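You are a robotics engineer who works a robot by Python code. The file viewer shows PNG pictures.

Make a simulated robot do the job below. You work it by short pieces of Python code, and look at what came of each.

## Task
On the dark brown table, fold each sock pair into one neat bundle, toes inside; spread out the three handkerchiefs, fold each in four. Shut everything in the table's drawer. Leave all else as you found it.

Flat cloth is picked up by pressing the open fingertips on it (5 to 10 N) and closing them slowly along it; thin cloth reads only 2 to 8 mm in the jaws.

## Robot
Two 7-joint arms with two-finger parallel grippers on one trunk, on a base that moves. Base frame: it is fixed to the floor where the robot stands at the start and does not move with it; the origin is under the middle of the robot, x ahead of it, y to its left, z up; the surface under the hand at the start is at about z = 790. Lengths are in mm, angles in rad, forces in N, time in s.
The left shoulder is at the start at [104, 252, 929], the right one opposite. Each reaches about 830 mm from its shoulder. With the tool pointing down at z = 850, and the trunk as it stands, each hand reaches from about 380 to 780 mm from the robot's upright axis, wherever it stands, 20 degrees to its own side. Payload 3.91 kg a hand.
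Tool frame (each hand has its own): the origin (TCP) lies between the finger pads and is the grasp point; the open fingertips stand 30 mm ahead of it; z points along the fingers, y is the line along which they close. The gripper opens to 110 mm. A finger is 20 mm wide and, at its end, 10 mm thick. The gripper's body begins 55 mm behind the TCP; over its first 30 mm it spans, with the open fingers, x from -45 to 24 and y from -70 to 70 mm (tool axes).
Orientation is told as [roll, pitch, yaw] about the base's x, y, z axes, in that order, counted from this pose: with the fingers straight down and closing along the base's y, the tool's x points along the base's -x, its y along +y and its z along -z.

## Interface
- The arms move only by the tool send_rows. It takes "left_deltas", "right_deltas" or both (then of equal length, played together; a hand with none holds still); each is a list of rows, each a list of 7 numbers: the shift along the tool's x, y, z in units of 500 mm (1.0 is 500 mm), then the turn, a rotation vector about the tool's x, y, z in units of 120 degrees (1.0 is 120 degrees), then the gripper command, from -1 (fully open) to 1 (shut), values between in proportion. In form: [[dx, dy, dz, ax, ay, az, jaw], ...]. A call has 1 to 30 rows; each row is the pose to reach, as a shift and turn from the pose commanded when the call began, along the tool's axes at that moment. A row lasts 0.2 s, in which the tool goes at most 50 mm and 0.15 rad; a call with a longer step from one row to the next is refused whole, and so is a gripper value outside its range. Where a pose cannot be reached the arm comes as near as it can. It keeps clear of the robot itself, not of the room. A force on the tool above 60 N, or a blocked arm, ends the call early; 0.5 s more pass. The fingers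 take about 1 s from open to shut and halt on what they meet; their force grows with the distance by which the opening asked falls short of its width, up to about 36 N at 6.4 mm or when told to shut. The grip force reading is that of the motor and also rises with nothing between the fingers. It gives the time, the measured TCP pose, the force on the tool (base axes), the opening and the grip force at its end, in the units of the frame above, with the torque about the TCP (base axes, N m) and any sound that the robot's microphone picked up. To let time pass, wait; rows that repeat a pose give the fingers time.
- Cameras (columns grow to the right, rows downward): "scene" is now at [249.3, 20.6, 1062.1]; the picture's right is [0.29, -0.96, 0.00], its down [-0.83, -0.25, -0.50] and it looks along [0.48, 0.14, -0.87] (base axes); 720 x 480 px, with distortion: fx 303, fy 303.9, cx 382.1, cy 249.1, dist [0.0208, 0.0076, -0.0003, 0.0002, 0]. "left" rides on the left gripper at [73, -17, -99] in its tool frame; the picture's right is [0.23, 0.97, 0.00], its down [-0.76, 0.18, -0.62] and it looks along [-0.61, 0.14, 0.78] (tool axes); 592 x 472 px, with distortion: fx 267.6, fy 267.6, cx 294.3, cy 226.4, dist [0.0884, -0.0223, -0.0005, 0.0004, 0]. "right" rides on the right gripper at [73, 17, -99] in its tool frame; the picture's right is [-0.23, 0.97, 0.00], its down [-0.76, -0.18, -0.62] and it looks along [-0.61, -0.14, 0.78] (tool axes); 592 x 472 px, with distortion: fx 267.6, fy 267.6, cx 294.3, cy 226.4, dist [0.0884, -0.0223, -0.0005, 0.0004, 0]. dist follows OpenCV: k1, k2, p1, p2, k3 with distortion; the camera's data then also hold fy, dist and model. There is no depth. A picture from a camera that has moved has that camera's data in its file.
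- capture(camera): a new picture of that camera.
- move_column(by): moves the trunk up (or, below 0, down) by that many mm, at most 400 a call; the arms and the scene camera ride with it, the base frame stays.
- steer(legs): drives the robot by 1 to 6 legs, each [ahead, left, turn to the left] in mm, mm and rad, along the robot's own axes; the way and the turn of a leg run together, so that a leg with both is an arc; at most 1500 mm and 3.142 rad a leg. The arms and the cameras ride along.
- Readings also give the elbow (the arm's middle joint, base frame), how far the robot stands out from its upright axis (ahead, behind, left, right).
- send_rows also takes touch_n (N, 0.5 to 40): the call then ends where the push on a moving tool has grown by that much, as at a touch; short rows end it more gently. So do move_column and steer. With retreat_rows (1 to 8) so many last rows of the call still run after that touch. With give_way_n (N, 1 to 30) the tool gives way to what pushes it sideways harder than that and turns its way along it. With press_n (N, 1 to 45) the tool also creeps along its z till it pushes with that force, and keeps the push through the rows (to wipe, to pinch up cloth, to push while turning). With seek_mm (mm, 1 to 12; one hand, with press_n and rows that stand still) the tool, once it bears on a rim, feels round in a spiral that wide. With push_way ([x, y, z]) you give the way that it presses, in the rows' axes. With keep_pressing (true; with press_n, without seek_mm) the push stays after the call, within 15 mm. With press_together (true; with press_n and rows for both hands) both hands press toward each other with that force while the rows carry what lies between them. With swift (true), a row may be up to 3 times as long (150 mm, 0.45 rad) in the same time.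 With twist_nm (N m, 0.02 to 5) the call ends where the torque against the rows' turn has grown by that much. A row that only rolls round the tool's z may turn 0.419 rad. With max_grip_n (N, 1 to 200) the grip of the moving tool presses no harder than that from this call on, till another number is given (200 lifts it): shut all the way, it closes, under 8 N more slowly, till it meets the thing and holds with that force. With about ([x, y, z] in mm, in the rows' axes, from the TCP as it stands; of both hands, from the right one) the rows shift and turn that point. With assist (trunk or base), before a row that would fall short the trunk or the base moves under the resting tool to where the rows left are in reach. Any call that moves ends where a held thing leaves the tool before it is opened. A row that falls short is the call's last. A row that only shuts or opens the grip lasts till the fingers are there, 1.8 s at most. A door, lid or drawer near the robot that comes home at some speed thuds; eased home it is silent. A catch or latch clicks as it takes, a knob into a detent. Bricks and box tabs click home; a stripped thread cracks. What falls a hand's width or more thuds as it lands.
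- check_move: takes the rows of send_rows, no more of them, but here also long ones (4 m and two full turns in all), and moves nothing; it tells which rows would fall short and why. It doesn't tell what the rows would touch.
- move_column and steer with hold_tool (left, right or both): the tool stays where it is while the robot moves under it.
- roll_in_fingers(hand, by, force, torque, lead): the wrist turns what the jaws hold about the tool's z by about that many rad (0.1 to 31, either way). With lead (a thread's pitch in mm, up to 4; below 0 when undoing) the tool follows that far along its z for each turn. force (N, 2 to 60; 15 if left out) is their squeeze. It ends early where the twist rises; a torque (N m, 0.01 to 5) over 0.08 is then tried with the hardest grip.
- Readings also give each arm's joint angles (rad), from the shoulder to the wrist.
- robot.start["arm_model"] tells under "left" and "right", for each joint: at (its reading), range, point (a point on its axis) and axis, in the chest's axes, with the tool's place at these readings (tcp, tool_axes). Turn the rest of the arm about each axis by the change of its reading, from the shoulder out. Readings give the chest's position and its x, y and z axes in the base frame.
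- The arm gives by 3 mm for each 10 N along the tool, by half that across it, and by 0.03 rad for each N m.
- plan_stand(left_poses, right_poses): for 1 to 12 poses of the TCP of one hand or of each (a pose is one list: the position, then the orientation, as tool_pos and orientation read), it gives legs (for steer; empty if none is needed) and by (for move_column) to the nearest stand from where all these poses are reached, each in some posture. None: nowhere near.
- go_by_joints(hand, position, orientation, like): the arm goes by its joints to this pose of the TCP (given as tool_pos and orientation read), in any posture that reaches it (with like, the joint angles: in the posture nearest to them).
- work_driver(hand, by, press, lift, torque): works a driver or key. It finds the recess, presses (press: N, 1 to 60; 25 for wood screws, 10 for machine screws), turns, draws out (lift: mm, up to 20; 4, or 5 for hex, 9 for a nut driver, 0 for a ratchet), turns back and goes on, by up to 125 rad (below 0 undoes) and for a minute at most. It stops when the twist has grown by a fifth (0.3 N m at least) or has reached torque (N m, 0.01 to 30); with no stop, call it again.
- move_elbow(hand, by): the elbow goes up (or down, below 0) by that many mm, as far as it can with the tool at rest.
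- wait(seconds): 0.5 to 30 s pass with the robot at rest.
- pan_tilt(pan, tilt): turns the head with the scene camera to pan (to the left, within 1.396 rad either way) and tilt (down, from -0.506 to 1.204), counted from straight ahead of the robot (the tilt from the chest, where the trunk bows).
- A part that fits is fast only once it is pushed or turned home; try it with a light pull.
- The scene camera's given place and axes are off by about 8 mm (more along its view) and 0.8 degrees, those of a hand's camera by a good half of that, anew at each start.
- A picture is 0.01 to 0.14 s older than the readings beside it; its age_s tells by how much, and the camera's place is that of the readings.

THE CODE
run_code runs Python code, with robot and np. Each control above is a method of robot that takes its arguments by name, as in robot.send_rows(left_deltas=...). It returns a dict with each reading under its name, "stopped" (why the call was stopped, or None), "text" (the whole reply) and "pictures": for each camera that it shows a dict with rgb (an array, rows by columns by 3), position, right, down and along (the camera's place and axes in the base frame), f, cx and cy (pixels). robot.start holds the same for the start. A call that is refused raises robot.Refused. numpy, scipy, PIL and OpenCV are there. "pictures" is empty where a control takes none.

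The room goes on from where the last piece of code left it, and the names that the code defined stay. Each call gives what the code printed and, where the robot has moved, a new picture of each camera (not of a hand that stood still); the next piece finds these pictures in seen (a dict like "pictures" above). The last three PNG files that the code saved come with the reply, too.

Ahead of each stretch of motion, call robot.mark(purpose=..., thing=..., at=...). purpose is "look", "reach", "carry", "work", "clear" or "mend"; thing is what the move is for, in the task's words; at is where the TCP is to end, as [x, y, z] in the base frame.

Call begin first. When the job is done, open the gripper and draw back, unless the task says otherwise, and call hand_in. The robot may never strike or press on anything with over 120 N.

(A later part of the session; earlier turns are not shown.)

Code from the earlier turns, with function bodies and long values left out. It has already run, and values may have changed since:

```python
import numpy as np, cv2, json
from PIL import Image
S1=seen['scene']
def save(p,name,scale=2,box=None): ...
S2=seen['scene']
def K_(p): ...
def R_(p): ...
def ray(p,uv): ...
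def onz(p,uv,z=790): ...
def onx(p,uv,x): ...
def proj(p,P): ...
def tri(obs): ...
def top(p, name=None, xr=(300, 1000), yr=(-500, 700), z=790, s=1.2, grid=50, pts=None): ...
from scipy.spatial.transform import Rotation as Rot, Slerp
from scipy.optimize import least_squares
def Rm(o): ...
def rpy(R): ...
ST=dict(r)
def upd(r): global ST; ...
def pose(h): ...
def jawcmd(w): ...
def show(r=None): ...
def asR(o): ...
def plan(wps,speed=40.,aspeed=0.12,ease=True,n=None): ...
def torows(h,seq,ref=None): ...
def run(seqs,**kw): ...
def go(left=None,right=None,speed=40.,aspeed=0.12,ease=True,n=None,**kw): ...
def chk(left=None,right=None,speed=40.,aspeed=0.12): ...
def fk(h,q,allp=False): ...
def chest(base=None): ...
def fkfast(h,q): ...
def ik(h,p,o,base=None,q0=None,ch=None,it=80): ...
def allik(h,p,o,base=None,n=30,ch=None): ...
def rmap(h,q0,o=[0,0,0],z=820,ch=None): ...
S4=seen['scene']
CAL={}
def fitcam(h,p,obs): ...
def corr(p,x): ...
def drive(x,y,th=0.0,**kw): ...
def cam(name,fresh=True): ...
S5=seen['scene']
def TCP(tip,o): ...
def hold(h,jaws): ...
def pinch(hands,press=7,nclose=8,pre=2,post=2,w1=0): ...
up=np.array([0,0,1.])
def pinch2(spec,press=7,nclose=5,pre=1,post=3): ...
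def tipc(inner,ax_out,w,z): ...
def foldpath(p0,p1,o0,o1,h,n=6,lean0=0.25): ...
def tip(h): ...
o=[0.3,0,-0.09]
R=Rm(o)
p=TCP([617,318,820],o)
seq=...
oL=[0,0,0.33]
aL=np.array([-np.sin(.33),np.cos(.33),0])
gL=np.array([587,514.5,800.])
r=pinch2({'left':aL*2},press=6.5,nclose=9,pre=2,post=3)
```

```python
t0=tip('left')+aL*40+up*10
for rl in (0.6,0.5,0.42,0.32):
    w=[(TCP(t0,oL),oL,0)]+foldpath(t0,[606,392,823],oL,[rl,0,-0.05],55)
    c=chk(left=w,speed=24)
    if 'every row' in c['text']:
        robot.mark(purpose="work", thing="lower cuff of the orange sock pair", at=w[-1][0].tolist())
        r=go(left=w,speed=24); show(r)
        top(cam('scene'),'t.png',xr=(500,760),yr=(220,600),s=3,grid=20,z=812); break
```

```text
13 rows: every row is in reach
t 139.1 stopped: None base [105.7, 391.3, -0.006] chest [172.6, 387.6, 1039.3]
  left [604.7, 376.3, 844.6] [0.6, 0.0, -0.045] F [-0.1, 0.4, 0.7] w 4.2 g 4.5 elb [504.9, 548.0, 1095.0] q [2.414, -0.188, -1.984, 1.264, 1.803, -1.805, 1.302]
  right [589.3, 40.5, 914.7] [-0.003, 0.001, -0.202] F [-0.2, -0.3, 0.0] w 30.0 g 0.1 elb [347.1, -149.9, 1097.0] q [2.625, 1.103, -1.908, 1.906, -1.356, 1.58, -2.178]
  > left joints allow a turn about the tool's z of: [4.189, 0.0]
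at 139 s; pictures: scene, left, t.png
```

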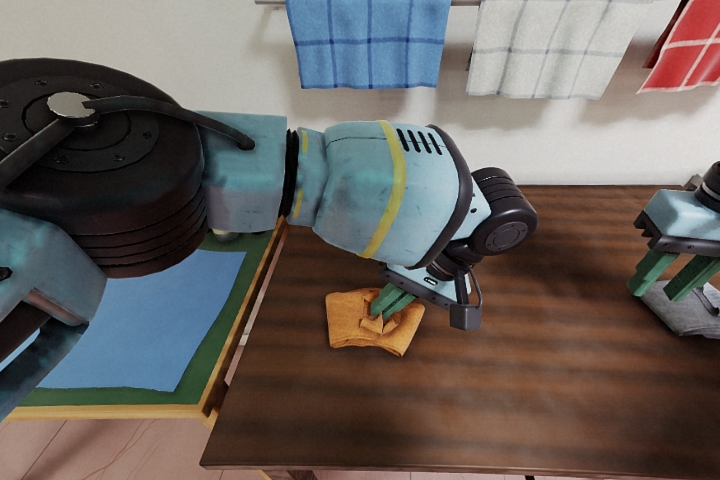

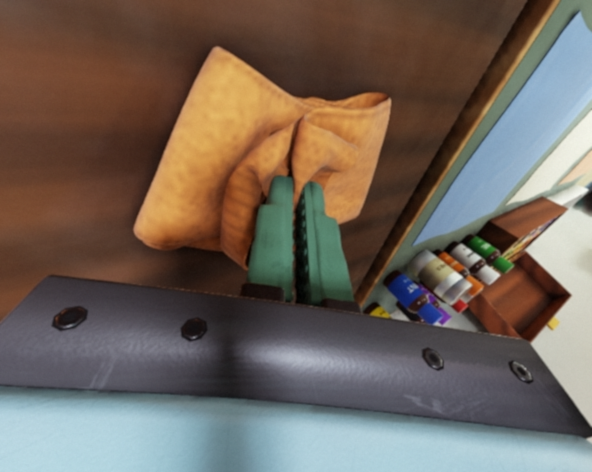

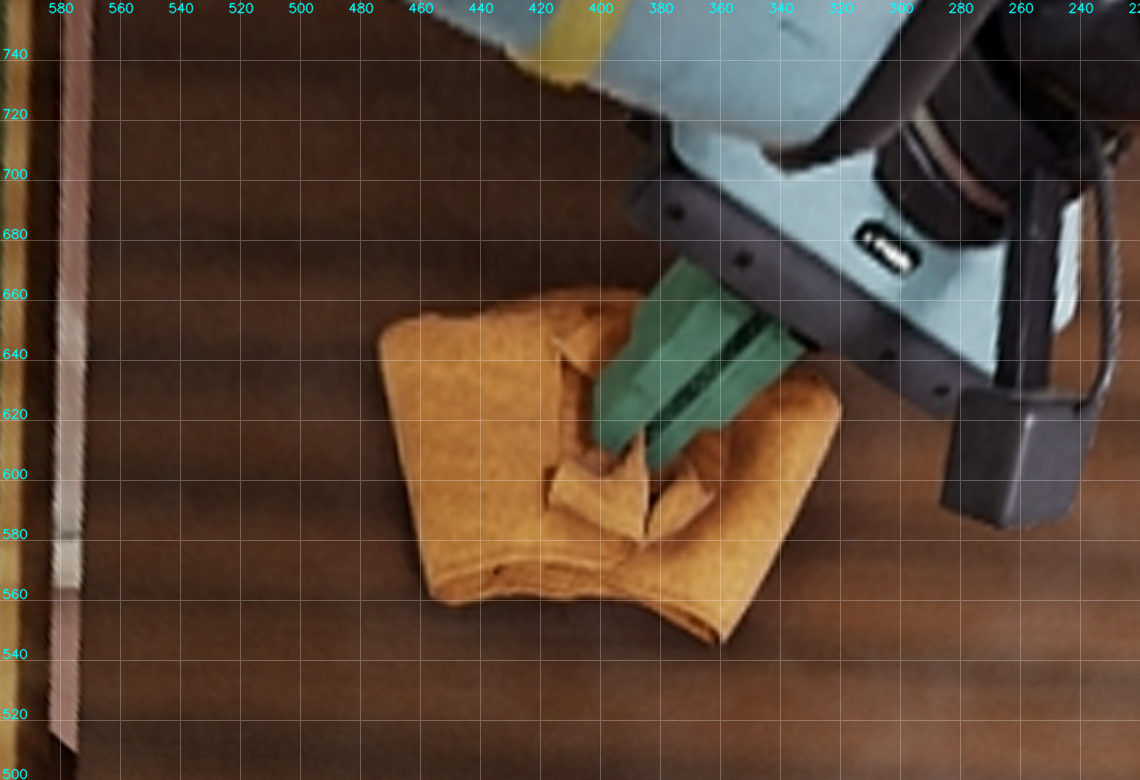

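```python
robot.mark(purpose="clear", thing="orange sock bundle", at=[610,370,885])
p,R=pose('left')
seq=[(p+up*1,R,12),(p+up*3+[0,-2,0],R,22),(p+up*4+[0,-4,0],R,24),(p+up*8-R[:,2]*10+[0,-4,0],R,24),(p+up*18-R[:,2]*18+[0,-2,0],R,24),(p+up*36-R[:,2]*16,R,24)]
r=run({'left':seq})
robot.mark(purpose="reach", thing="orange sock bundle", at=[690,402,865])
r=go(left=[([650,385,890],[0.25,0,0],45),([690,402,868],[0,0,-0.06],62)],speed=40); show(r)
top(cam('scene'),'t.png',xr=(500,760),yr=(220,600),s=3,grid=20,z=805);
top(cam('left'),'tl.png',xr=(560,760),yr=(280,520),s=4,grid=20,z=795);
```

```text
t 142.7 stopped: None base [105.7, 391.3, -0.006] chest [173.3, 387.4, 1037.4]
  left [691.1, 402.4, 867.3] [-0.002, 0.004, -0.061] F [-0.2, -0.2, 0.0] w 62.2 g 0.1 elb [521.0, 659.1, 1075.0] q [2.33, 0.155, -1.73, 1.25, 1.768, -1.497, 1.019]
  right [589.3, 40.4, 914.8] [-0.002, 0.001, -0.202] F [0.1, -0.2, 0.2] w 30.0 g 0.0 elb [347.0, -150.0, 1096.0] q [2.632, 1.103, -1.909, 1.906, -1.353, 1.581, -2.178]
  > left joints allow a turn about the tool's z of: [4.014, -2.269]
at 143 s; pictures: scene, left, t.png, tl.png
```

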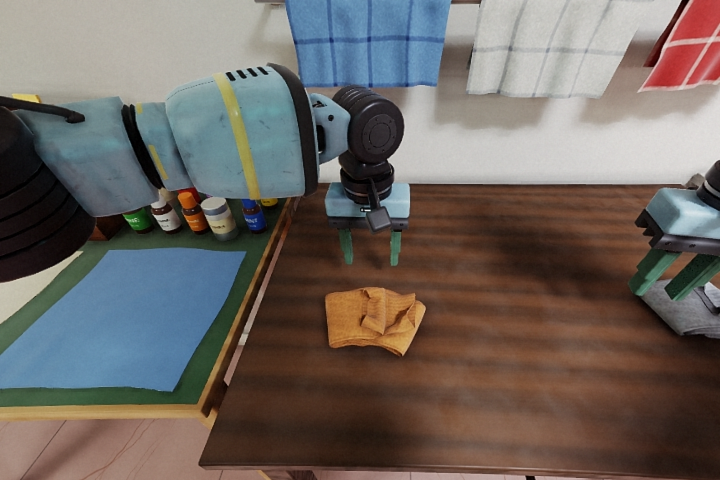

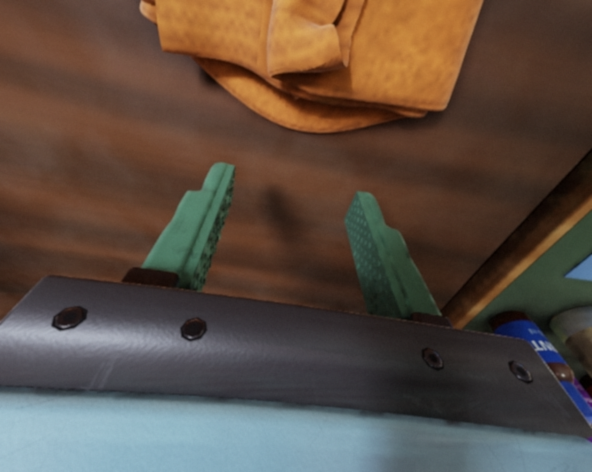

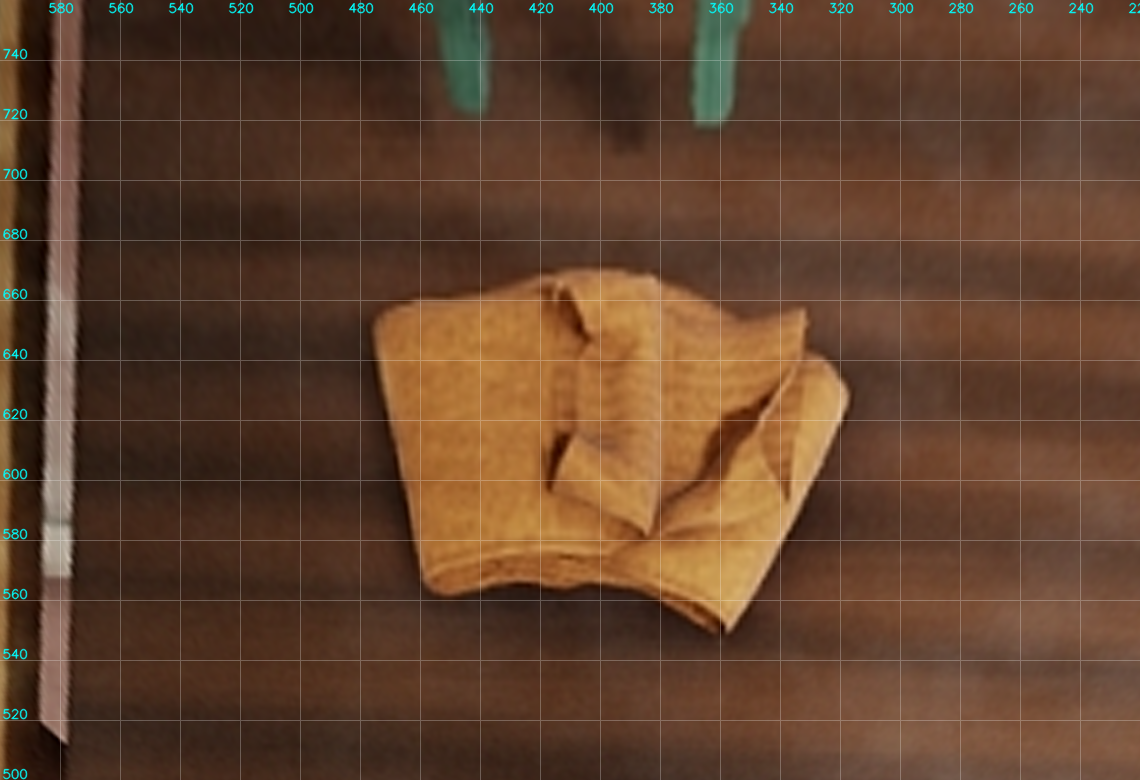

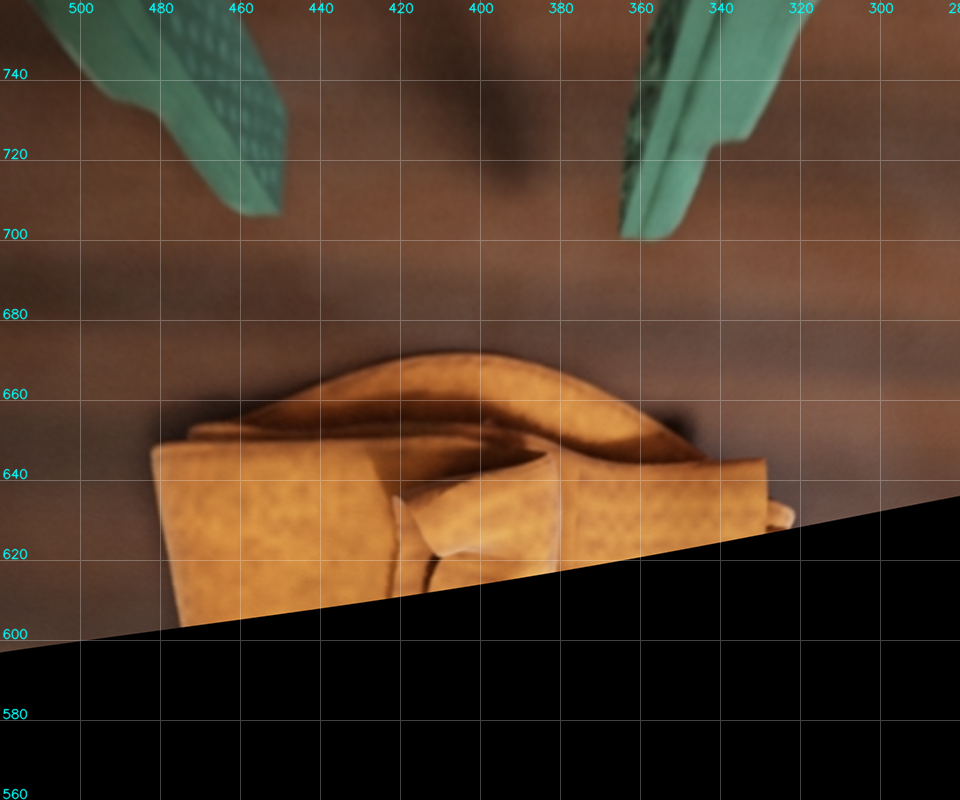

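```python
robot.mark(purpose="carry", thing="orange sock bundle", at=[553,404,824])
o=[0,0,-0.08]
r=go(left=[([686,402,832],o,80),([676,402,824],o,80),([553,404,824],o,80)],speed=20); show(r)
top(cam('scene'),'t.png',xr=(400,660),yr=(220,600),s=3,grid=20,z=805);
```

```text
t 145.0 stopped: None base [105.7, 391.3, -0.006] chest [173.1, 387.6, 1038.5]
  left [552.2, 404.3, 823.9] [-0.002, -0.002, -0.085] F [0.4, 0.0, 0.2] w 80.2 g 0.1 elb [515.9, 705.0, 1074.0] q [2.332, 0.293, -1.787, 1.864, 1.672, -1.365, 1.466]
  right [589.3, 40.4, 914.8] [-0.002, 0.001, -0.202] F [0.0, -0.1, -0.4] w 30.0 g 0.1 elb [347.0, -150.0, 1096.0] q [2.63, 1.103, -1.911, 1.906, -1.354, 1.58, -2.178]
  > left joints allow a turn about the tool's z of: [4.363, -1.571]
at 145 s; pictures: scene, left, t.png
```

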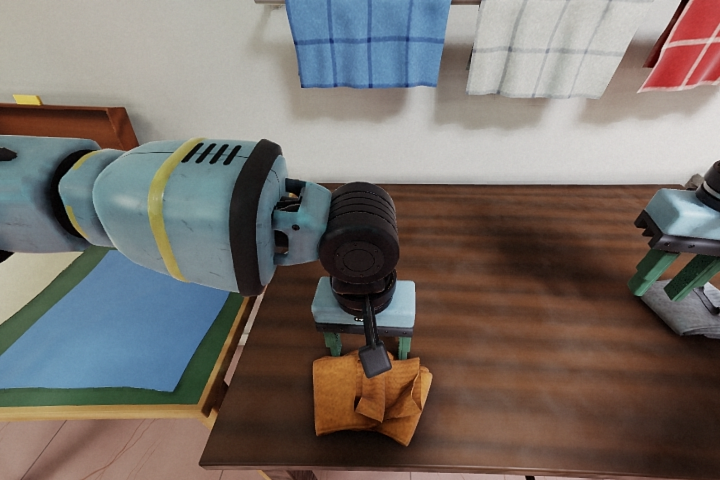

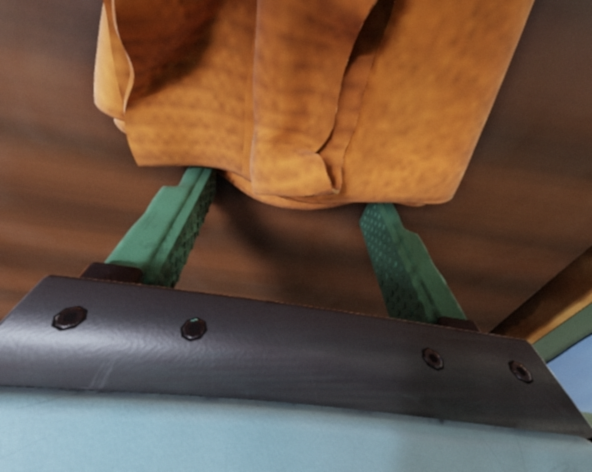

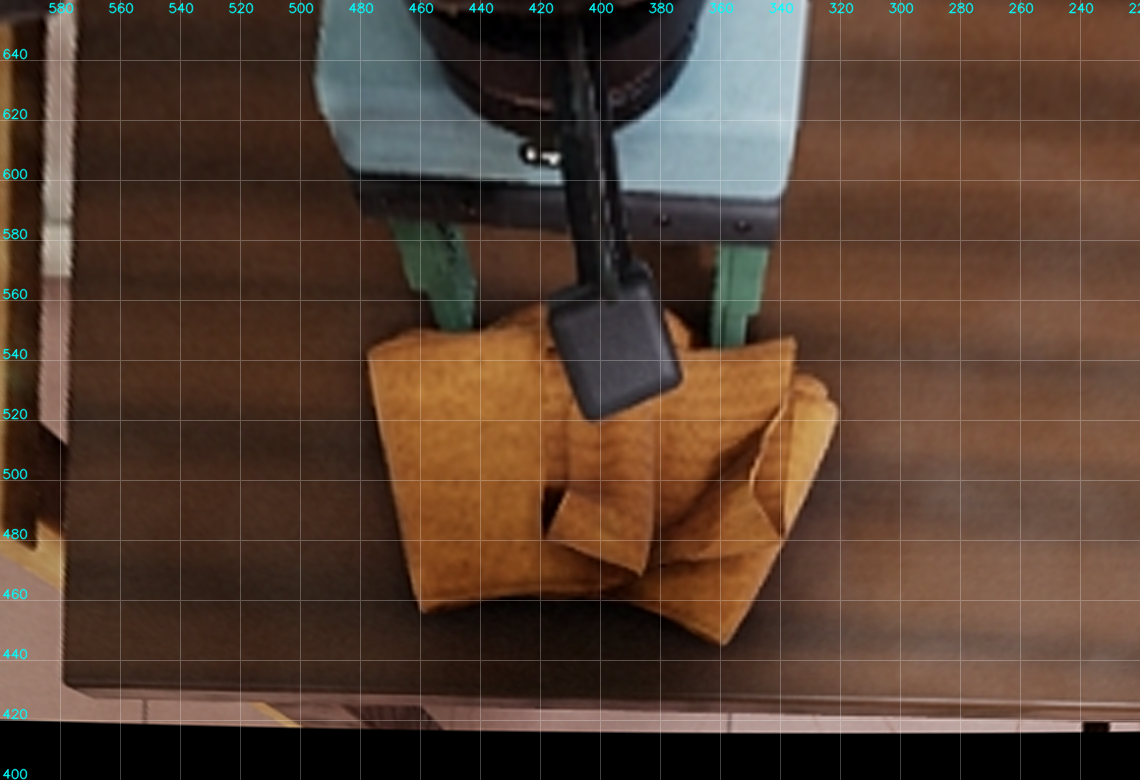

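```python
S6=cam('scene')
def crop(p,box,s,name=None,step=20):
    x0,y0,x1,y1=box; im=cv2.resize(p['rgb'][y0:y1,x0:x1],None,fx=s,fy=s,interpolation=cv2.INTER_CUBIC)
    for u in range((x0//step+1)*step,x1,step):
        U=int((u-x0+.5)*s); cv2.line(im,(U,0),(U,6),(0,255,0),1); cv2.putText(im,str(u),(U-12,18),0,.4,(0,120,0),1,cv2.LINE_AA)
    for v in range((y0//step+1)*step,y1,step):
        V=int((v-y0+.5)*s); cv2.line(im,(0,V),(6,V),(0,255,0),1); cv2.putText(im,str(v),(8,V+4),0,.4,(0,120,0),1,cv2.LINE_AA)
    if name: Image.fromarray(im).save(name)
    return im
Image.fromarray(np.vstack([crop(S6,(240,0,720,130),3),crop(S5,(140,0,620,130),3)])).save('a.png')
Image.fromarray(np.vstack([crop(S4,(60,0,560,110),3),crop(S1,(50,0,550,110),3),crop(S2,(60,175,560,275),3)])).save('b.png')
for p in (S1,S2,S4,S5,S6): print(p['position'])
```

```text
[ 277.5   -0.1 1100.6]
[ 283.5   -0.2 1146.3]
[ 238.6   -0.1 1193. ]
[ 381.6  249.1 1192.4]
[ 345.9  386.2 1191.3]
at 145 s; pictures: a.png, b.png
```

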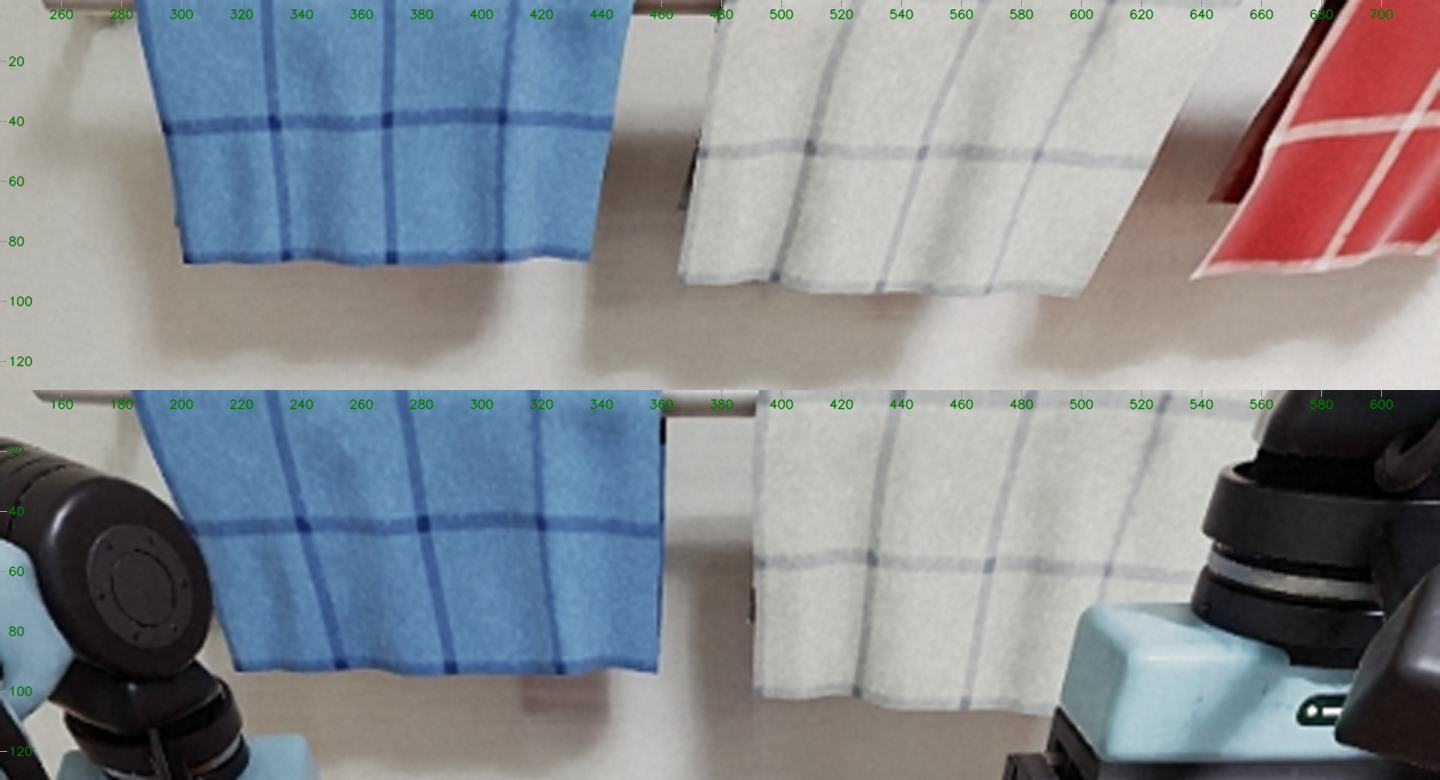

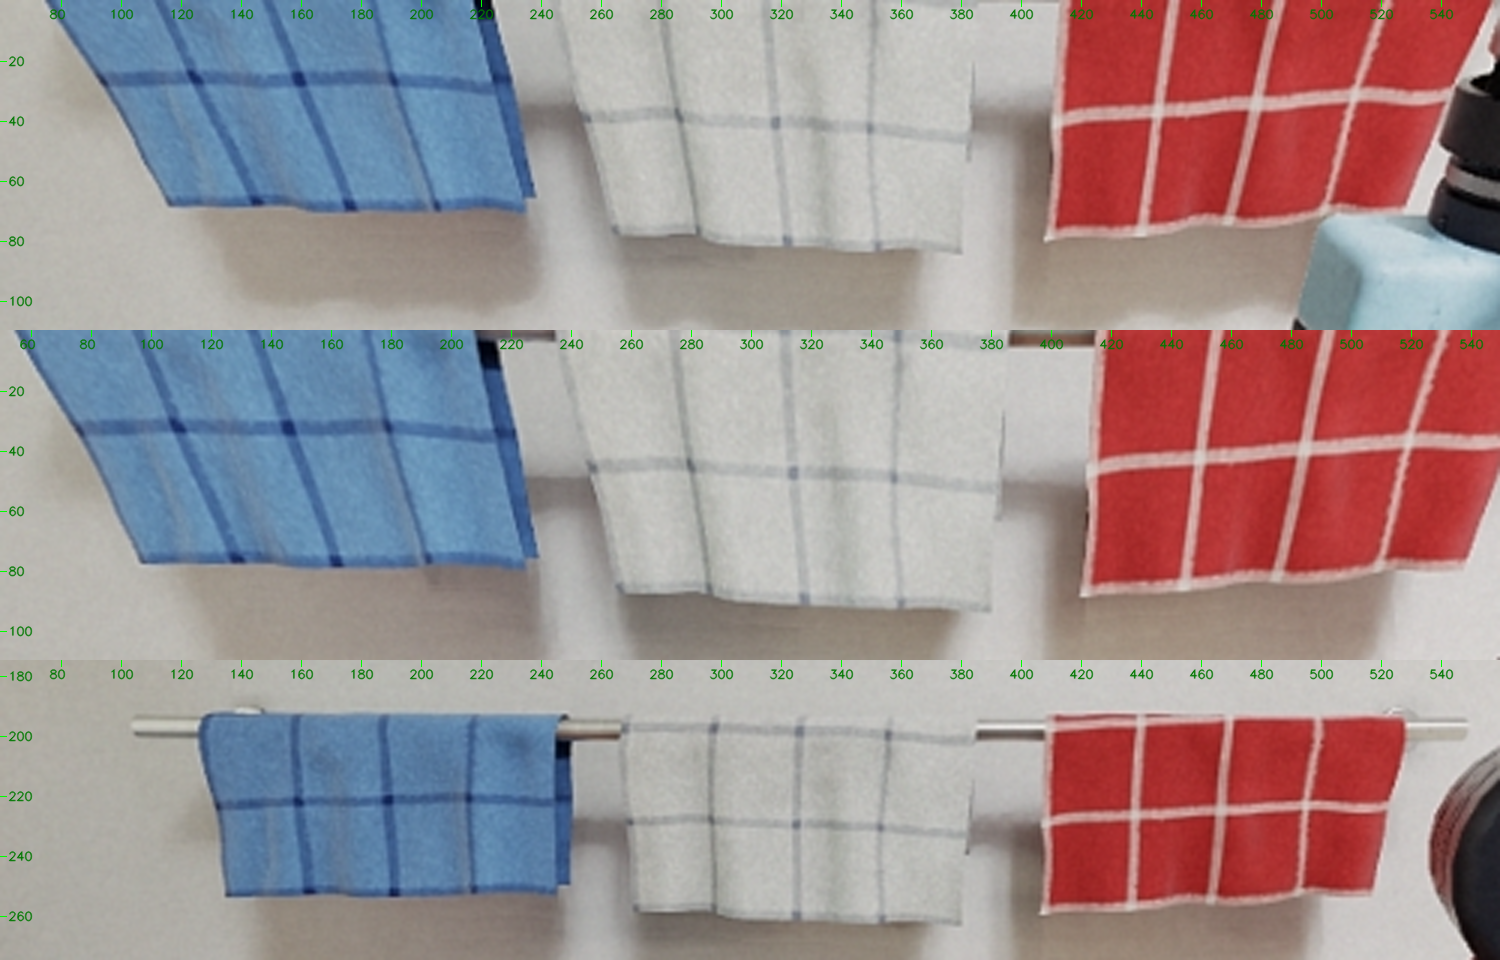

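```python
F={'bFL':[(S6,(300.7,87.3)),(S5,(217.8,93.3)),(S4,(115.3,68.3)),(S1,(96.3,77.3)),(S2,(134.7,253.3))],
'b1':[(S6,(335,86.5)),(S5,(253,92.5)),(S4,(145,68)),(S1,(129,77)),(S2,(162.5,252))],
'b2':[(S6,(370,87.5)),(S5,(290,94)),(S4,(176.5,70)),(S1,(162,78.5)),(S2,(191,253))],
'b3':[(S6,(406,87)),(S5,(326.3,94)),(S4,(205.5,70)),(S1,(192,78)),(S2,(217.5,252))],
'bFR':[(S6,(436,86.5)),(S5,(358.5,94)),(S4,(234.3,70.3)),(S1,(224.3,79.3)),(S2,(245.3,253))],
'bBR':[(S4,(238,65)),(S1,(229,75.5)),(S2,(249.5,249.5))],
'bmidL':[(S6,(294.3,42.5)),(S4,(93.5,26.3)),(S1,(76.3,33)),(S2,(131.7,223))],
'bmid2':[(S6,(368.7,39.7)),(S5,(280.5,44)),(S4,(159,26.3)),(S1,(146,32.3)),(S2,(188.5,221))],
'wFL':[(S6,(465.7,94)),(S5,(391,102)),(S4,(263.7,77.7)),(S1,(255.7,87)),(S2,(271,258.5))],
'w1':[(S6,(498,93.5)),(S5,(425,101.5)),(S4,(292,77.5)),(S1,(286,87.5)),(S2,(297.5,258))],
'w2':[(S6,(533,97)),(S5,(461,106)),(S4,(322,81.5)),(S1,(317.7,91)),(S2,(325,261.5))],
'w3':[(S6,(569,97.5)),(S4,(352,83)),(S1,(349.7,92)),(S2,(353.5,262))],
'wFR':[(S6,(599.5,98.5)),(S4,(380,84)),(S1,(379.7,93.3)),(S2,(380,262.7))],
'wBL':[(S6,(466,69)),(S5,(390,77))],
'rFL':[(S6,(636.5,93)),(S4,(407.7,79.7)),(S1,(409.7,88.3)),(S2,(406.5,259.3))],
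'rBL':[(S6,(642,67)),(S1,(411.5,63))],
'railL':[(S6,(254,-0.5)),(S5,(151,0)),(S2,(104,196.7))]}
for k,v in F.items():
    X,e=tri(v); print(k,X.round(1),np.abs(e).max())
print(onx(S2,[[104,196.7],[549,197.3],[255,194.3],[255,201]],950))
print('red R',onx(S2,[[517,252.5],[493.5,252],[464,255.5],[436.5,257.5]],940))
print('bBL',onx(S6,[[298,75]],970), 'wall-mount',onx(S2,[[142,193],[526,193]],1040))
```

```text
bFL [ 926.8  522.5 1035.9] 1.7
b1 [ 923.3  462.7 1038.7] 2.0
b2 [ 919.9  402.1 1037.8] 1.7
b3 [ 908.7  341.  1041.3] 1.9
bFR [ 918.7  289.3 1038.8] 1.3
bBR [ 938.1  287.4 1044. ] 0.9
bmidL [ 928.9  521.2 1099.8] 1.7
bmid2 [ 923.9  402.5 1104.4] 1.8
wFL [ 919.4  235.8 1026.7] 1.3
w1 [ 919.7  179.6 1027.1] 1.6
w2 [ 913.5  119.9 1021.9] 1.1
w3 [ 909.4   59.5 1021.4] 1.2
wFR [ 913.8    3.8 1018.4] 1.5
wBL [ 934.5  238.7 1059.3] 0.5
rFL [ 910.6  -51.6 1026.6] 1.4
rBL [ 931.2  -53.6 1061.5] 2.5
railL [ 924.1  567.1 1151.6] 2.8
[[ 950.    588.8  1157.07]
 [ 950.   -360.2  1157.48]
 [ 950.    273.07 1164.22]
 [ 950.    274.01 1150.02]]
red R [[ 940.   -295.76 1039.05]
 [ 940.   -244.67 1040.17]
 [ 940.   -180.66 1032.42]
 [ 940.   -120.51 1027.98]]
bBL [ 970.    534.48 1043.22] wall-mount [[1040.    579.31 1168.11]
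 [1040.   -352.47 1169.56]]
at 145 s; pictures: none, as the robot has not moved
```

```python
def app(p,xy,z=790): return proj(p,[xy[0],xy[1],z])
K=[(S4,(819,531),(807,523.5)),(S4,(896,552),(885,545.5)),(S4,(748,179),(738,172)),(S4,(783,150),(771,143)),(S4,(800,79),(787,80.5)),(S4,(874,110),(861,110.5)),
(S4,(765,-272),(754,-273)),(S4,(802,-298),(791,-298.5)),(S4,(558,81),(550,81)),(S4,(634,106),(624,104.5)),(S4,(499,-266),(493,-264.5)),(S4,(535,-294),(529,-292)),
(S5,(816,524),(807,523.5)),(S5,(894,546),(885,545.5)),(S5,(745,178),(738,172)),(S5,(779,148),(771,143)),(S5,(797,74),(787,80.5)),(S5,(871,106),(861,110.5)),(S5,(632,103),(624,104.5))]
KK=[(p,app(p,a),np.array([t[0],t[1],794.])) for p,a,t in K]
def res(x):
    out=[]
    for k,v in F.items():
        if len(v)>=4:
            X,e=tri([(corr(p,x),np.array(uv)) for p,uv in v]); out+= [((proj(corr(p,x),X)-uv)/0.6) for p,uv in v]
    out+=[(onz(corr(p,x),uv,794)-t)[:2]/3.0 for p,uv,t in KK]
    return np.r_[np.concatenate(out),x[:3]/6,x[3:]/0.01]
s=least_squares(res,np.zeros(6),x_scale=[1,1,1,.001,.001,.001]); print(s.x[:3],np.degrees(s.x[3:]),np.sqrt(np.mean(s.fun**2)))
CAL['scene']=s.x
G={}
for k,v in F.items():
    X,e=tri([(corr(p,s.x),np.array(uv)) for p,uv in v]); G[k]=X; print(k,X.round(1),np.abs(e).max())
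c4=corr(S4,s.x); c2=corr(S2,s.x)
print('table',onz(c4,[[172,162],[511,166],[636,385],[0,374]],791.5))
print('rail',onx(c2,[[104,196.7],[549,197.3],[255,194.3],[255,201]],925))
```

```text
[ 1.9   3.63 -5.83] [-0.01 -0.08 -0.09] 0.5254321241751969
bFL [ 920.8  522.7 1035.6] 0.3
b1 [ 917.3  462.7 1038.5] 0.5
b2 [ 913.8  401.9 1037.6] 0.2
b3 [ 902.6  340.6 1041.2] 0.4
bFR [ 912.7  288.8 1038.7] 0.5
bBR [ 939.3  290.3 1042.1] 0.2
bmidL [ 922.4  521.1 1099.4] 0.7
bmid2 [ 917.6  402.2 1104.3] 0.5
wFL [ 913.4  235.2 1026.6] 0.4
w1 [ 913.8  178.9 1027.1] 0.4
w2 [ 907.7  119.1 1021.9] 0.4
w3 [ 903.6   58.8 1021.1] 0.3
wFR [ 908.2    3.  1018.2] 0.4
wBL [ 928.7  237.9 1060.3] 0.6
rFL [ 905.2  -52.5 1026.4] 0.5
rBL [ 925.7  -54.4 1062.1] 2.1
railL [ 919.6  567.9 1151. ] 1.3
table [[1015.75  579.74  791.5 ]
 [ 998.2  -354.08  791.5 ]
 [ 406.99 -331.12  791.5 ]
 [ 424.85  497.35  791.5 ]]
rail [[ 925.    572.26 1153.2 ]
 [ 925.   -350.64 1154.78]
 [ 925.    264.75 1160.54]
 [ 925.    265.65 1146.73]]
at 145 s; pictures: none, as the robot has not moved
```

```python
def Rside(h,el,yaw=0.0,flip=False):
    """fingers point ahead, el rad above level; jaws close in the upright plane; camera on the hand's outer side"""
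    z=np.array([np.cos(el),0,np.sin(el)]); x=np.array([0,1.,0])*(1 if (h=='left')!=flip else -1)
    R=np.c_[x,np.cross(z,x),z]
    return Rot.from_euler('z',yaw).as_matrix()@R
def simpath(h,wps,base=None,q0=None,verbose=True):
    q=np.array(q0 if q0 is not None else ST[h+'_joint angles'],float)
    c,A=chest(base); p,R=fk(h,q); p=A@p+c; R=A@R; worst=0
    for P,RR in wps:
        P=np.array(P,float); RR=asR(RR); n=int(max(np.linalg.norm(P-p)/25,Rot.from_matrix(R.T@RR).magnitude()/0.1))+1
        sl=Slerp([0,1],Rot.from_matrix([R,RR])); w=0; dqm=0
        for k in range(1,n+1):
            q2,e,pts=ik(h,p+(P-p)*k/n,sl(k/n).as_matrix(),base,q); w=max(w,e); dqm=max(dqm,np.abs(q2-q).max()); q=q2
        p,R=P,RR; worst=max(worst,w)
        if verbose: print('  ',h,P.round(),'err',round(w,1),'dq',round(dqm,2),'q',q,'elb',pts[3].round(),'wr',pts[5].round())
    return q,worst
d=np.radians
for h,y in (('left',500),('right',310)):
    for flip in (False,True):
        print(h,flip)
        simpath(h,[([680,y,950],Rside(h,d(-45),flip=flip)),([780,y,990],Rside(h,d(0),flip=flip)),([905,y,1015],Rside(h,d(55),flip=flip))])
for h,y in (('left',500),('right',310)):
    print(h)
    for m,q,e in allik(h,[905,y,1015],Rside(h,d(55)),n=25)[:6]: print(round(m,2),q,e.round())
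```

```text
left False
   left [680. 500. 950.] err 0.0 dq 0.09 q [ 2.67  0.55 -1.96  2.05  1.08 -1.24  0.07] elb [ 460.  787. 1160.] wr [ 546.  500. 1084.]
   left [780. 500. 990.] err 0.0 dq 0.13 q [ 2.51  0.46 -2.11  1.89  0.08 -1.33  0.46] elb [ 489.  763. 1117.] wr [590. 500. 990.]
   left [ 905.  500. 1015.] err 0.2 dq 0.52 q [ 1.98 -0.11 -2.25  0.26 -0.77 -1.34  1.24] elb [510. 576. 947.] wr [796. 500. 860.]
left True
   left [680. 500. 950.] err 0.1 dq 0.18 q [ 2.17  0.59 -1.39  2.05  0.88 -1.61  2.96] elb [ 485.  798. 1034.] wr [ 546.  500. 1084.]
   left [780. 500. 990.] err 0.1 dq 0.14 q [ 1.86  0.54 -1.31  1.89 -0.17 -1.3   2.96] elb [481. 785. 944.] wr [590. 500. 990.]
   left [ 905.  500. 1015.] err 327.5 dq 0.37 q [ 1.03  0.02 -0.34  1.35 -1.4  -0.26  2.96] elb [343. 561. 740.] wr [650. 539. 766.]
right False
   right [680. 310. 950.] err 0.1 dq 0.16 q [ 2.8   0.36 -2.1   1.98 -1.97  1.1  -2.96] elb [ 455.   41. 1205.] wr [ 546.  310. 1084.]
   right [780. 310. 990.] err 0.0 dq 0.29 q [ 2.81  0.08 -2.5   1.82 -2.82  1.26 -2.24] elb [ 470.  126. 1206.] wr [590. 310. 990.]
   right [ 905.  310. 1015.] err 172.6 dq 0.1 q [ 2.47 -0.25 -2.53  0.96 -2.82  1.56 -2.2 ] elb [ 500.  232. 1098.] wr [712. 411. 964.]
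right True
   right [680. 310. 950.] err 0.0 dq 0.16 q [ 2.57  0.45 -1.84  1.98 -2.08  1.33  0.06] elb [ 478.   14. 1141.] wr [ 546.  310. 1084.]
   right [780. 310. 990.] err 0.0 dq 0.29 q [ 2.81  0.08 -2.5   1.82 -2.82  1.26  0.9 ] elb [ 470.  126. 1207.] wr [590. 310. 990.]
   right [ 905.  310. 1015.] err 172.6 dq 0.1 q [ 2.47 -0.25 -2.53  0.96 -2.82  1.56  0.95] elb [ 500.  232. 1098.] wr [712. 411. 964.]
left
0.23 [ 1.89 -0.08 -1.51  0.27 -1.51 -1.24  1.19] [508. 579. 938.]
0.23 [ 1.91 -0.09 -1.68  0.27 -1.34 -1.27  1.2 ] [509. 579. 941.]
0.23 [ 1.79 -0.14 -0.59  0.26  0.68  1.13 -1.89] [504. 573. 930.]
0.23 [ 1.81 -0.12 -0.79  0.26  0.9   1.15 -1.91] [505. 575. 931.]
0.22 [ 1.88 -0.09 -1.45  0.26  1.57  1.24 -1.94] [508. 578. 938.]
0.2 [ 1.77 -0.2  -0.08  0.26  0.14  1.1  -1.82] [503. 568. 929.]
right
at 145 s; pictures: none, as the robot has not moved
```

```python
EL=d(46)
def TT(tp,R): return np.array(tp,float)-30*R[:,2]
RL=Rside('left',EL); RR_=Rside('right',EL)
wl=[([562,406,880],[0,0,-0.2]),([640,490,950],Rside('left',d(-50),yaw=0.0)),([740,508,975],Rside('left',d(0))),(TT([895,508,1020],RL),RL)]
qL,_=simpath('left',wl)
qmid,_=simpath('left',wl[:3],verbose=False)
pm=[740,285,975]; Rmid=Rside('right',d(0))
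qR,e,pts=ik('right',pm,Rmid,None,qmid); print(qR,e,pts[3],pts[5])
simpath('right',[(TT([885,303,1020],RR_),RR_)],q0=qR)
q0=np.array(ST['right_joint angles']); c,A=chest()
for t in np.linspace(0,1,9):
    p,R,pts,_=fkfast('right',q0+(qR-q0)*t); print((A@(p+30*R[:,2])+c).round(),(A@R[:,2]).round(1),(A@pts[5]+c).round())
chk(left=wl[:3]);
```

```text
left [562. 406. 880.] err 0.0 dq 0.06 q [ 2.41  0.3  -1.71  1.82  1.78 -1.45  1.3 ] elb [ 510.  709. 1100.] wr [ 562.  406. 1070.]
   left [640. 490. 950.] err 0.0 dq 0.08 q [ 2.63  0.55 -1.85  2.12  1.18 -1.35  0.08] elb [ 463.  788. 1153.] wr [ 518.  490. 1096.]
   left [740. 508. 975.] err 0.0 dq 0.13 q [ 2.48  0.52 -2.1   2.05  0.03 -1.45  0.45] elb [ 484.  780. 1106.] wr [550. 508. 975.]
   left [874. 508. 998.] err 0.1 dq 0.19 q [ 2.17  0.17 -2.22  1.01 -0.7  -1.5   0.95] elb [ 524.  670. 1009.] wr [742. 508. 862.]
[ 2.47  0.45 -2.08  2.01  0.05 -1.47  0.45] 0.004125168548799445 [ 488.42   12.09 1105.03] [549.92 285.16 975.08]
   right [864. 303. 998.] err 0.1 dq 0.19 q [ 2.16  0.08 -2.22  0.98 -0.66 -1.51  0.91] elb [ 521.  131. 1007.] wr [732. 303. 862.]
[589.  40. 884.] [-0. -0. -1.] [ 590.   41. 1104.]
[615. 149. 885.] [ 0.1  0.3 -0.9] [ 595.   75. 1091.]
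[633. 247. 909.] [ 0.2  0.6 -0.8] [ 598.  108. 1077.]
[655. 320. 947.] [ 0.3  0.8 -0.5] [ 597.  141. 1061.]
[684. 364. 984.] [ 0.4  0.9 -0.3] [ 594.  173. 1045.]
[ 719.  378. 1009.] [ 0.6  0.8 -0.1] [ 587.  203. 1028.]
[ 753.  365. 1013.] [0.8 0.6 0. ] [ 577.  232. 1010.]
[773. 331. 998.] [0.9 0.3 0. ] [565. 260. 993.]
[770. 285. 975.] [1. 0. 0.] [550. 285. 975.]
25 rows: every row is in reach
at 145 s; pictures: scene
```

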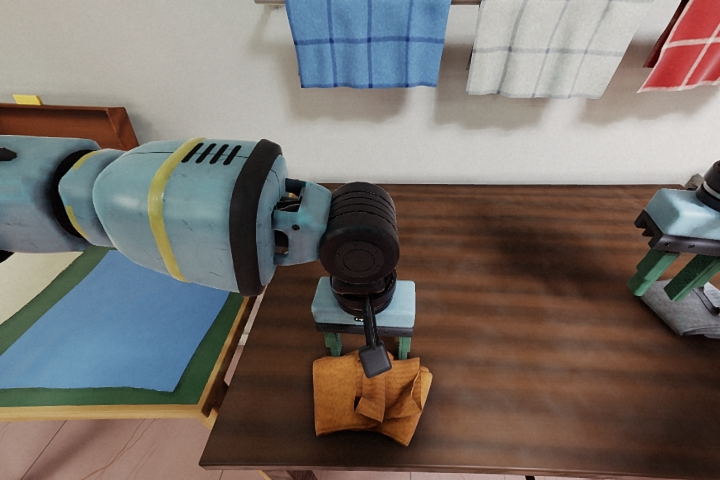

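```python
robot.mark(purpose="reach", thing="blue handkerchief", at=[740,515,975])
r=go(left=[([566,405,850],[0,0,-0.1],70),([600,440,915],[0.2,0,-0.65],50),([660,500,955],Rside('left',d(-45)),36),([740,515,975],Rside('left',d(0)),34)],aspeed=0.135,speed=45); show(r)
pm=[740,265,975]
qR,e,pts=ik('right',pm,Rmid,None,ST['left_joint angles']); print(qR,e,rpy(Rmid))
robot.mark(purpose="reach", thing="blue handkerchief", at=pm)
r=upd(robot.go_by_joints(hand='right',position=pm,orientation=list(map(float,rpy(Rmid))),like=list(map(float,qR)))); show(r)
```

```text
t 149.8 stopped: None base [105.7, 391.3, -0.006] chest [173.0, 387.8, 1037.6]
  left [739.8, 515.0, 975.5] [1.569, 0.007, -1.567] F [-0.2, -0.1, 0.5] w 34.2 g 0.1 elb [481.0, 786.9, 1103.1] q [2.478, 0.543, -2.093, 2.054, 0.024, -1.445, 0.431]
  right [589.3, 40.5, 914.9] [-0.002, 0.001, -0.202] F [0.2, 0.0, 0.0] w 30.0 g 0.0 elb [347.0, -150.0, 1096.0] q [2.632, 1.103, -1.909, 1.906, -1.353, 1.581, -2.178]
  > left joints allow a turn about the tool's z of: [3.84, -4.363]
[ 2.47  0.51 -2.08  2.04  0.02 -1.44  0.44] 0.22840046633537095 [-1.57  0.    1.57]
t 154.9 stopped: None base [105.7, 391.3, -0.006] chest [172.7, 387.6, 1038.9]
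  left [739.5, 515.0, 975.5] [1.567, 0.006, -1.567] F [0.2, 0.2, 0.3] w 34.2 g 0.1 elb [481.1, 787.0, 1103.8] q [2.477, 0.543, -2.094, 2.054, 0.024, -1.445, 0.433]
  right [740.2, 265.2, 975.2] [-1.567, -0.001, 1.572] F [2.0, 2.3, 0.8] w 30.0 g 0.0 elb [480.1, -15.8, 1081.9] q [2.391, 0.546, -1.993, 2.033, -0.007, -1.438, 0.361]
at 155 s; pictures: scene, right, left
```

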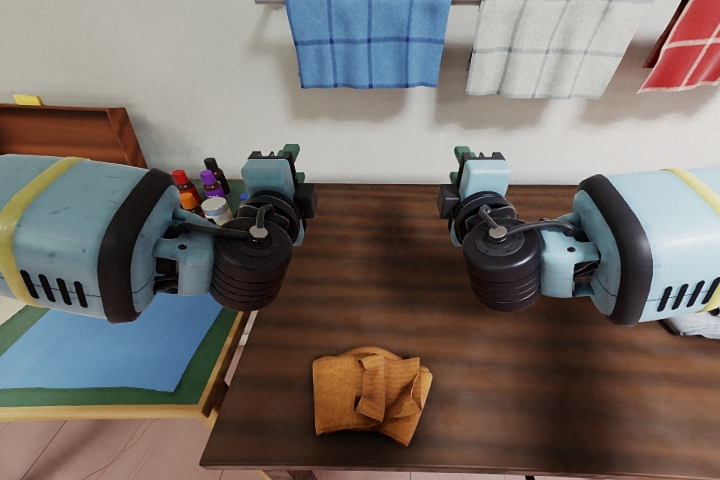

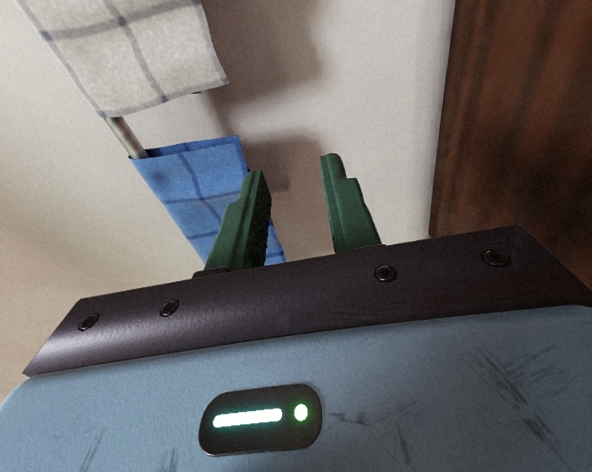

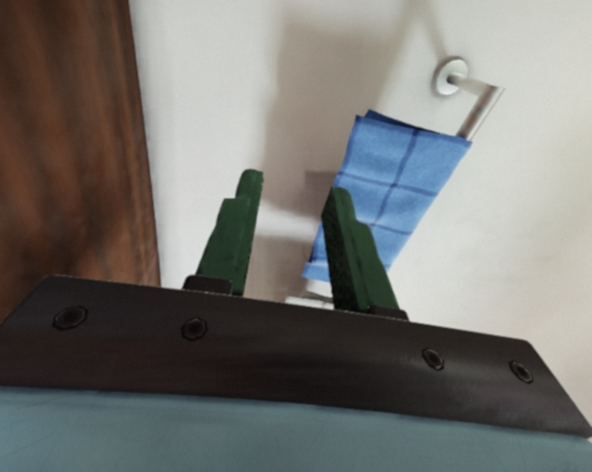

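```python
L7=corr(seen['left'],CAL['left']); R7=corr(seen['right'],CAL['right']); S7=corr(seen['scene'],CAL['scene'])
wl=[(TT([893,508,1034],RL),RL,34)]; wr=[(TT([885,303,1036],RR_),RR_,34)]
c=chk(left=wl,right=wr)
if 'every row' in c['text']:
    robot.mark(purpose="reach", thing="blue handkerchief", at=wl[0][0].tolist())
    r=go(left=wl,right=wr,speed=30,aspeed=0.1); show(r)
    L8=cam('left'); R8=cam('right'); S8=cam('scene')
    Image.fromarray(np.hstack([crop(L8,(200,40,420,260),3),crop(R8,(180,40,400,260),3)])).save('a.png')
    Image.fromarray(np.hstack([crop(L7,(300,60,520,280),3),crop(R7,(100,40,320,260),3)])).save('b.png')
```

```text
8 rows: every row is in reach
t 157.4 stopped: None base [105.7, 391.3, -0.006] chest [173.0, 387.5, 1037.2]
  left [872.4, 507.3, 1012.5] [2.379, -0.002, -1.571] F [0.0, 0.2, 0.5] w 34.2 g 0.1 elb [523.0, 680.0, 1008.0] q [2.164, 0.206, -2.126, 1.042, -0.764, -1.463, 0.899]
  right [863.5, 303.1, 1014.9] [-2.375, 0.002, 1.571] F [0.9, 3.5, 0.5] w 33.2 g 0.0 elb [521.1, 115.9, 1004.0] q [2.149, 0.129, -2.086, 1.021, -0.763, -1.459, 0.838]
  > left joints allow a turn about the tool's z of: [4.014, -2.269]
  > right joints allow a turn about the tool's z of: [2.269, -4.014]
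at 157 s; pictures: scene, right, left, a.png, b.png
```

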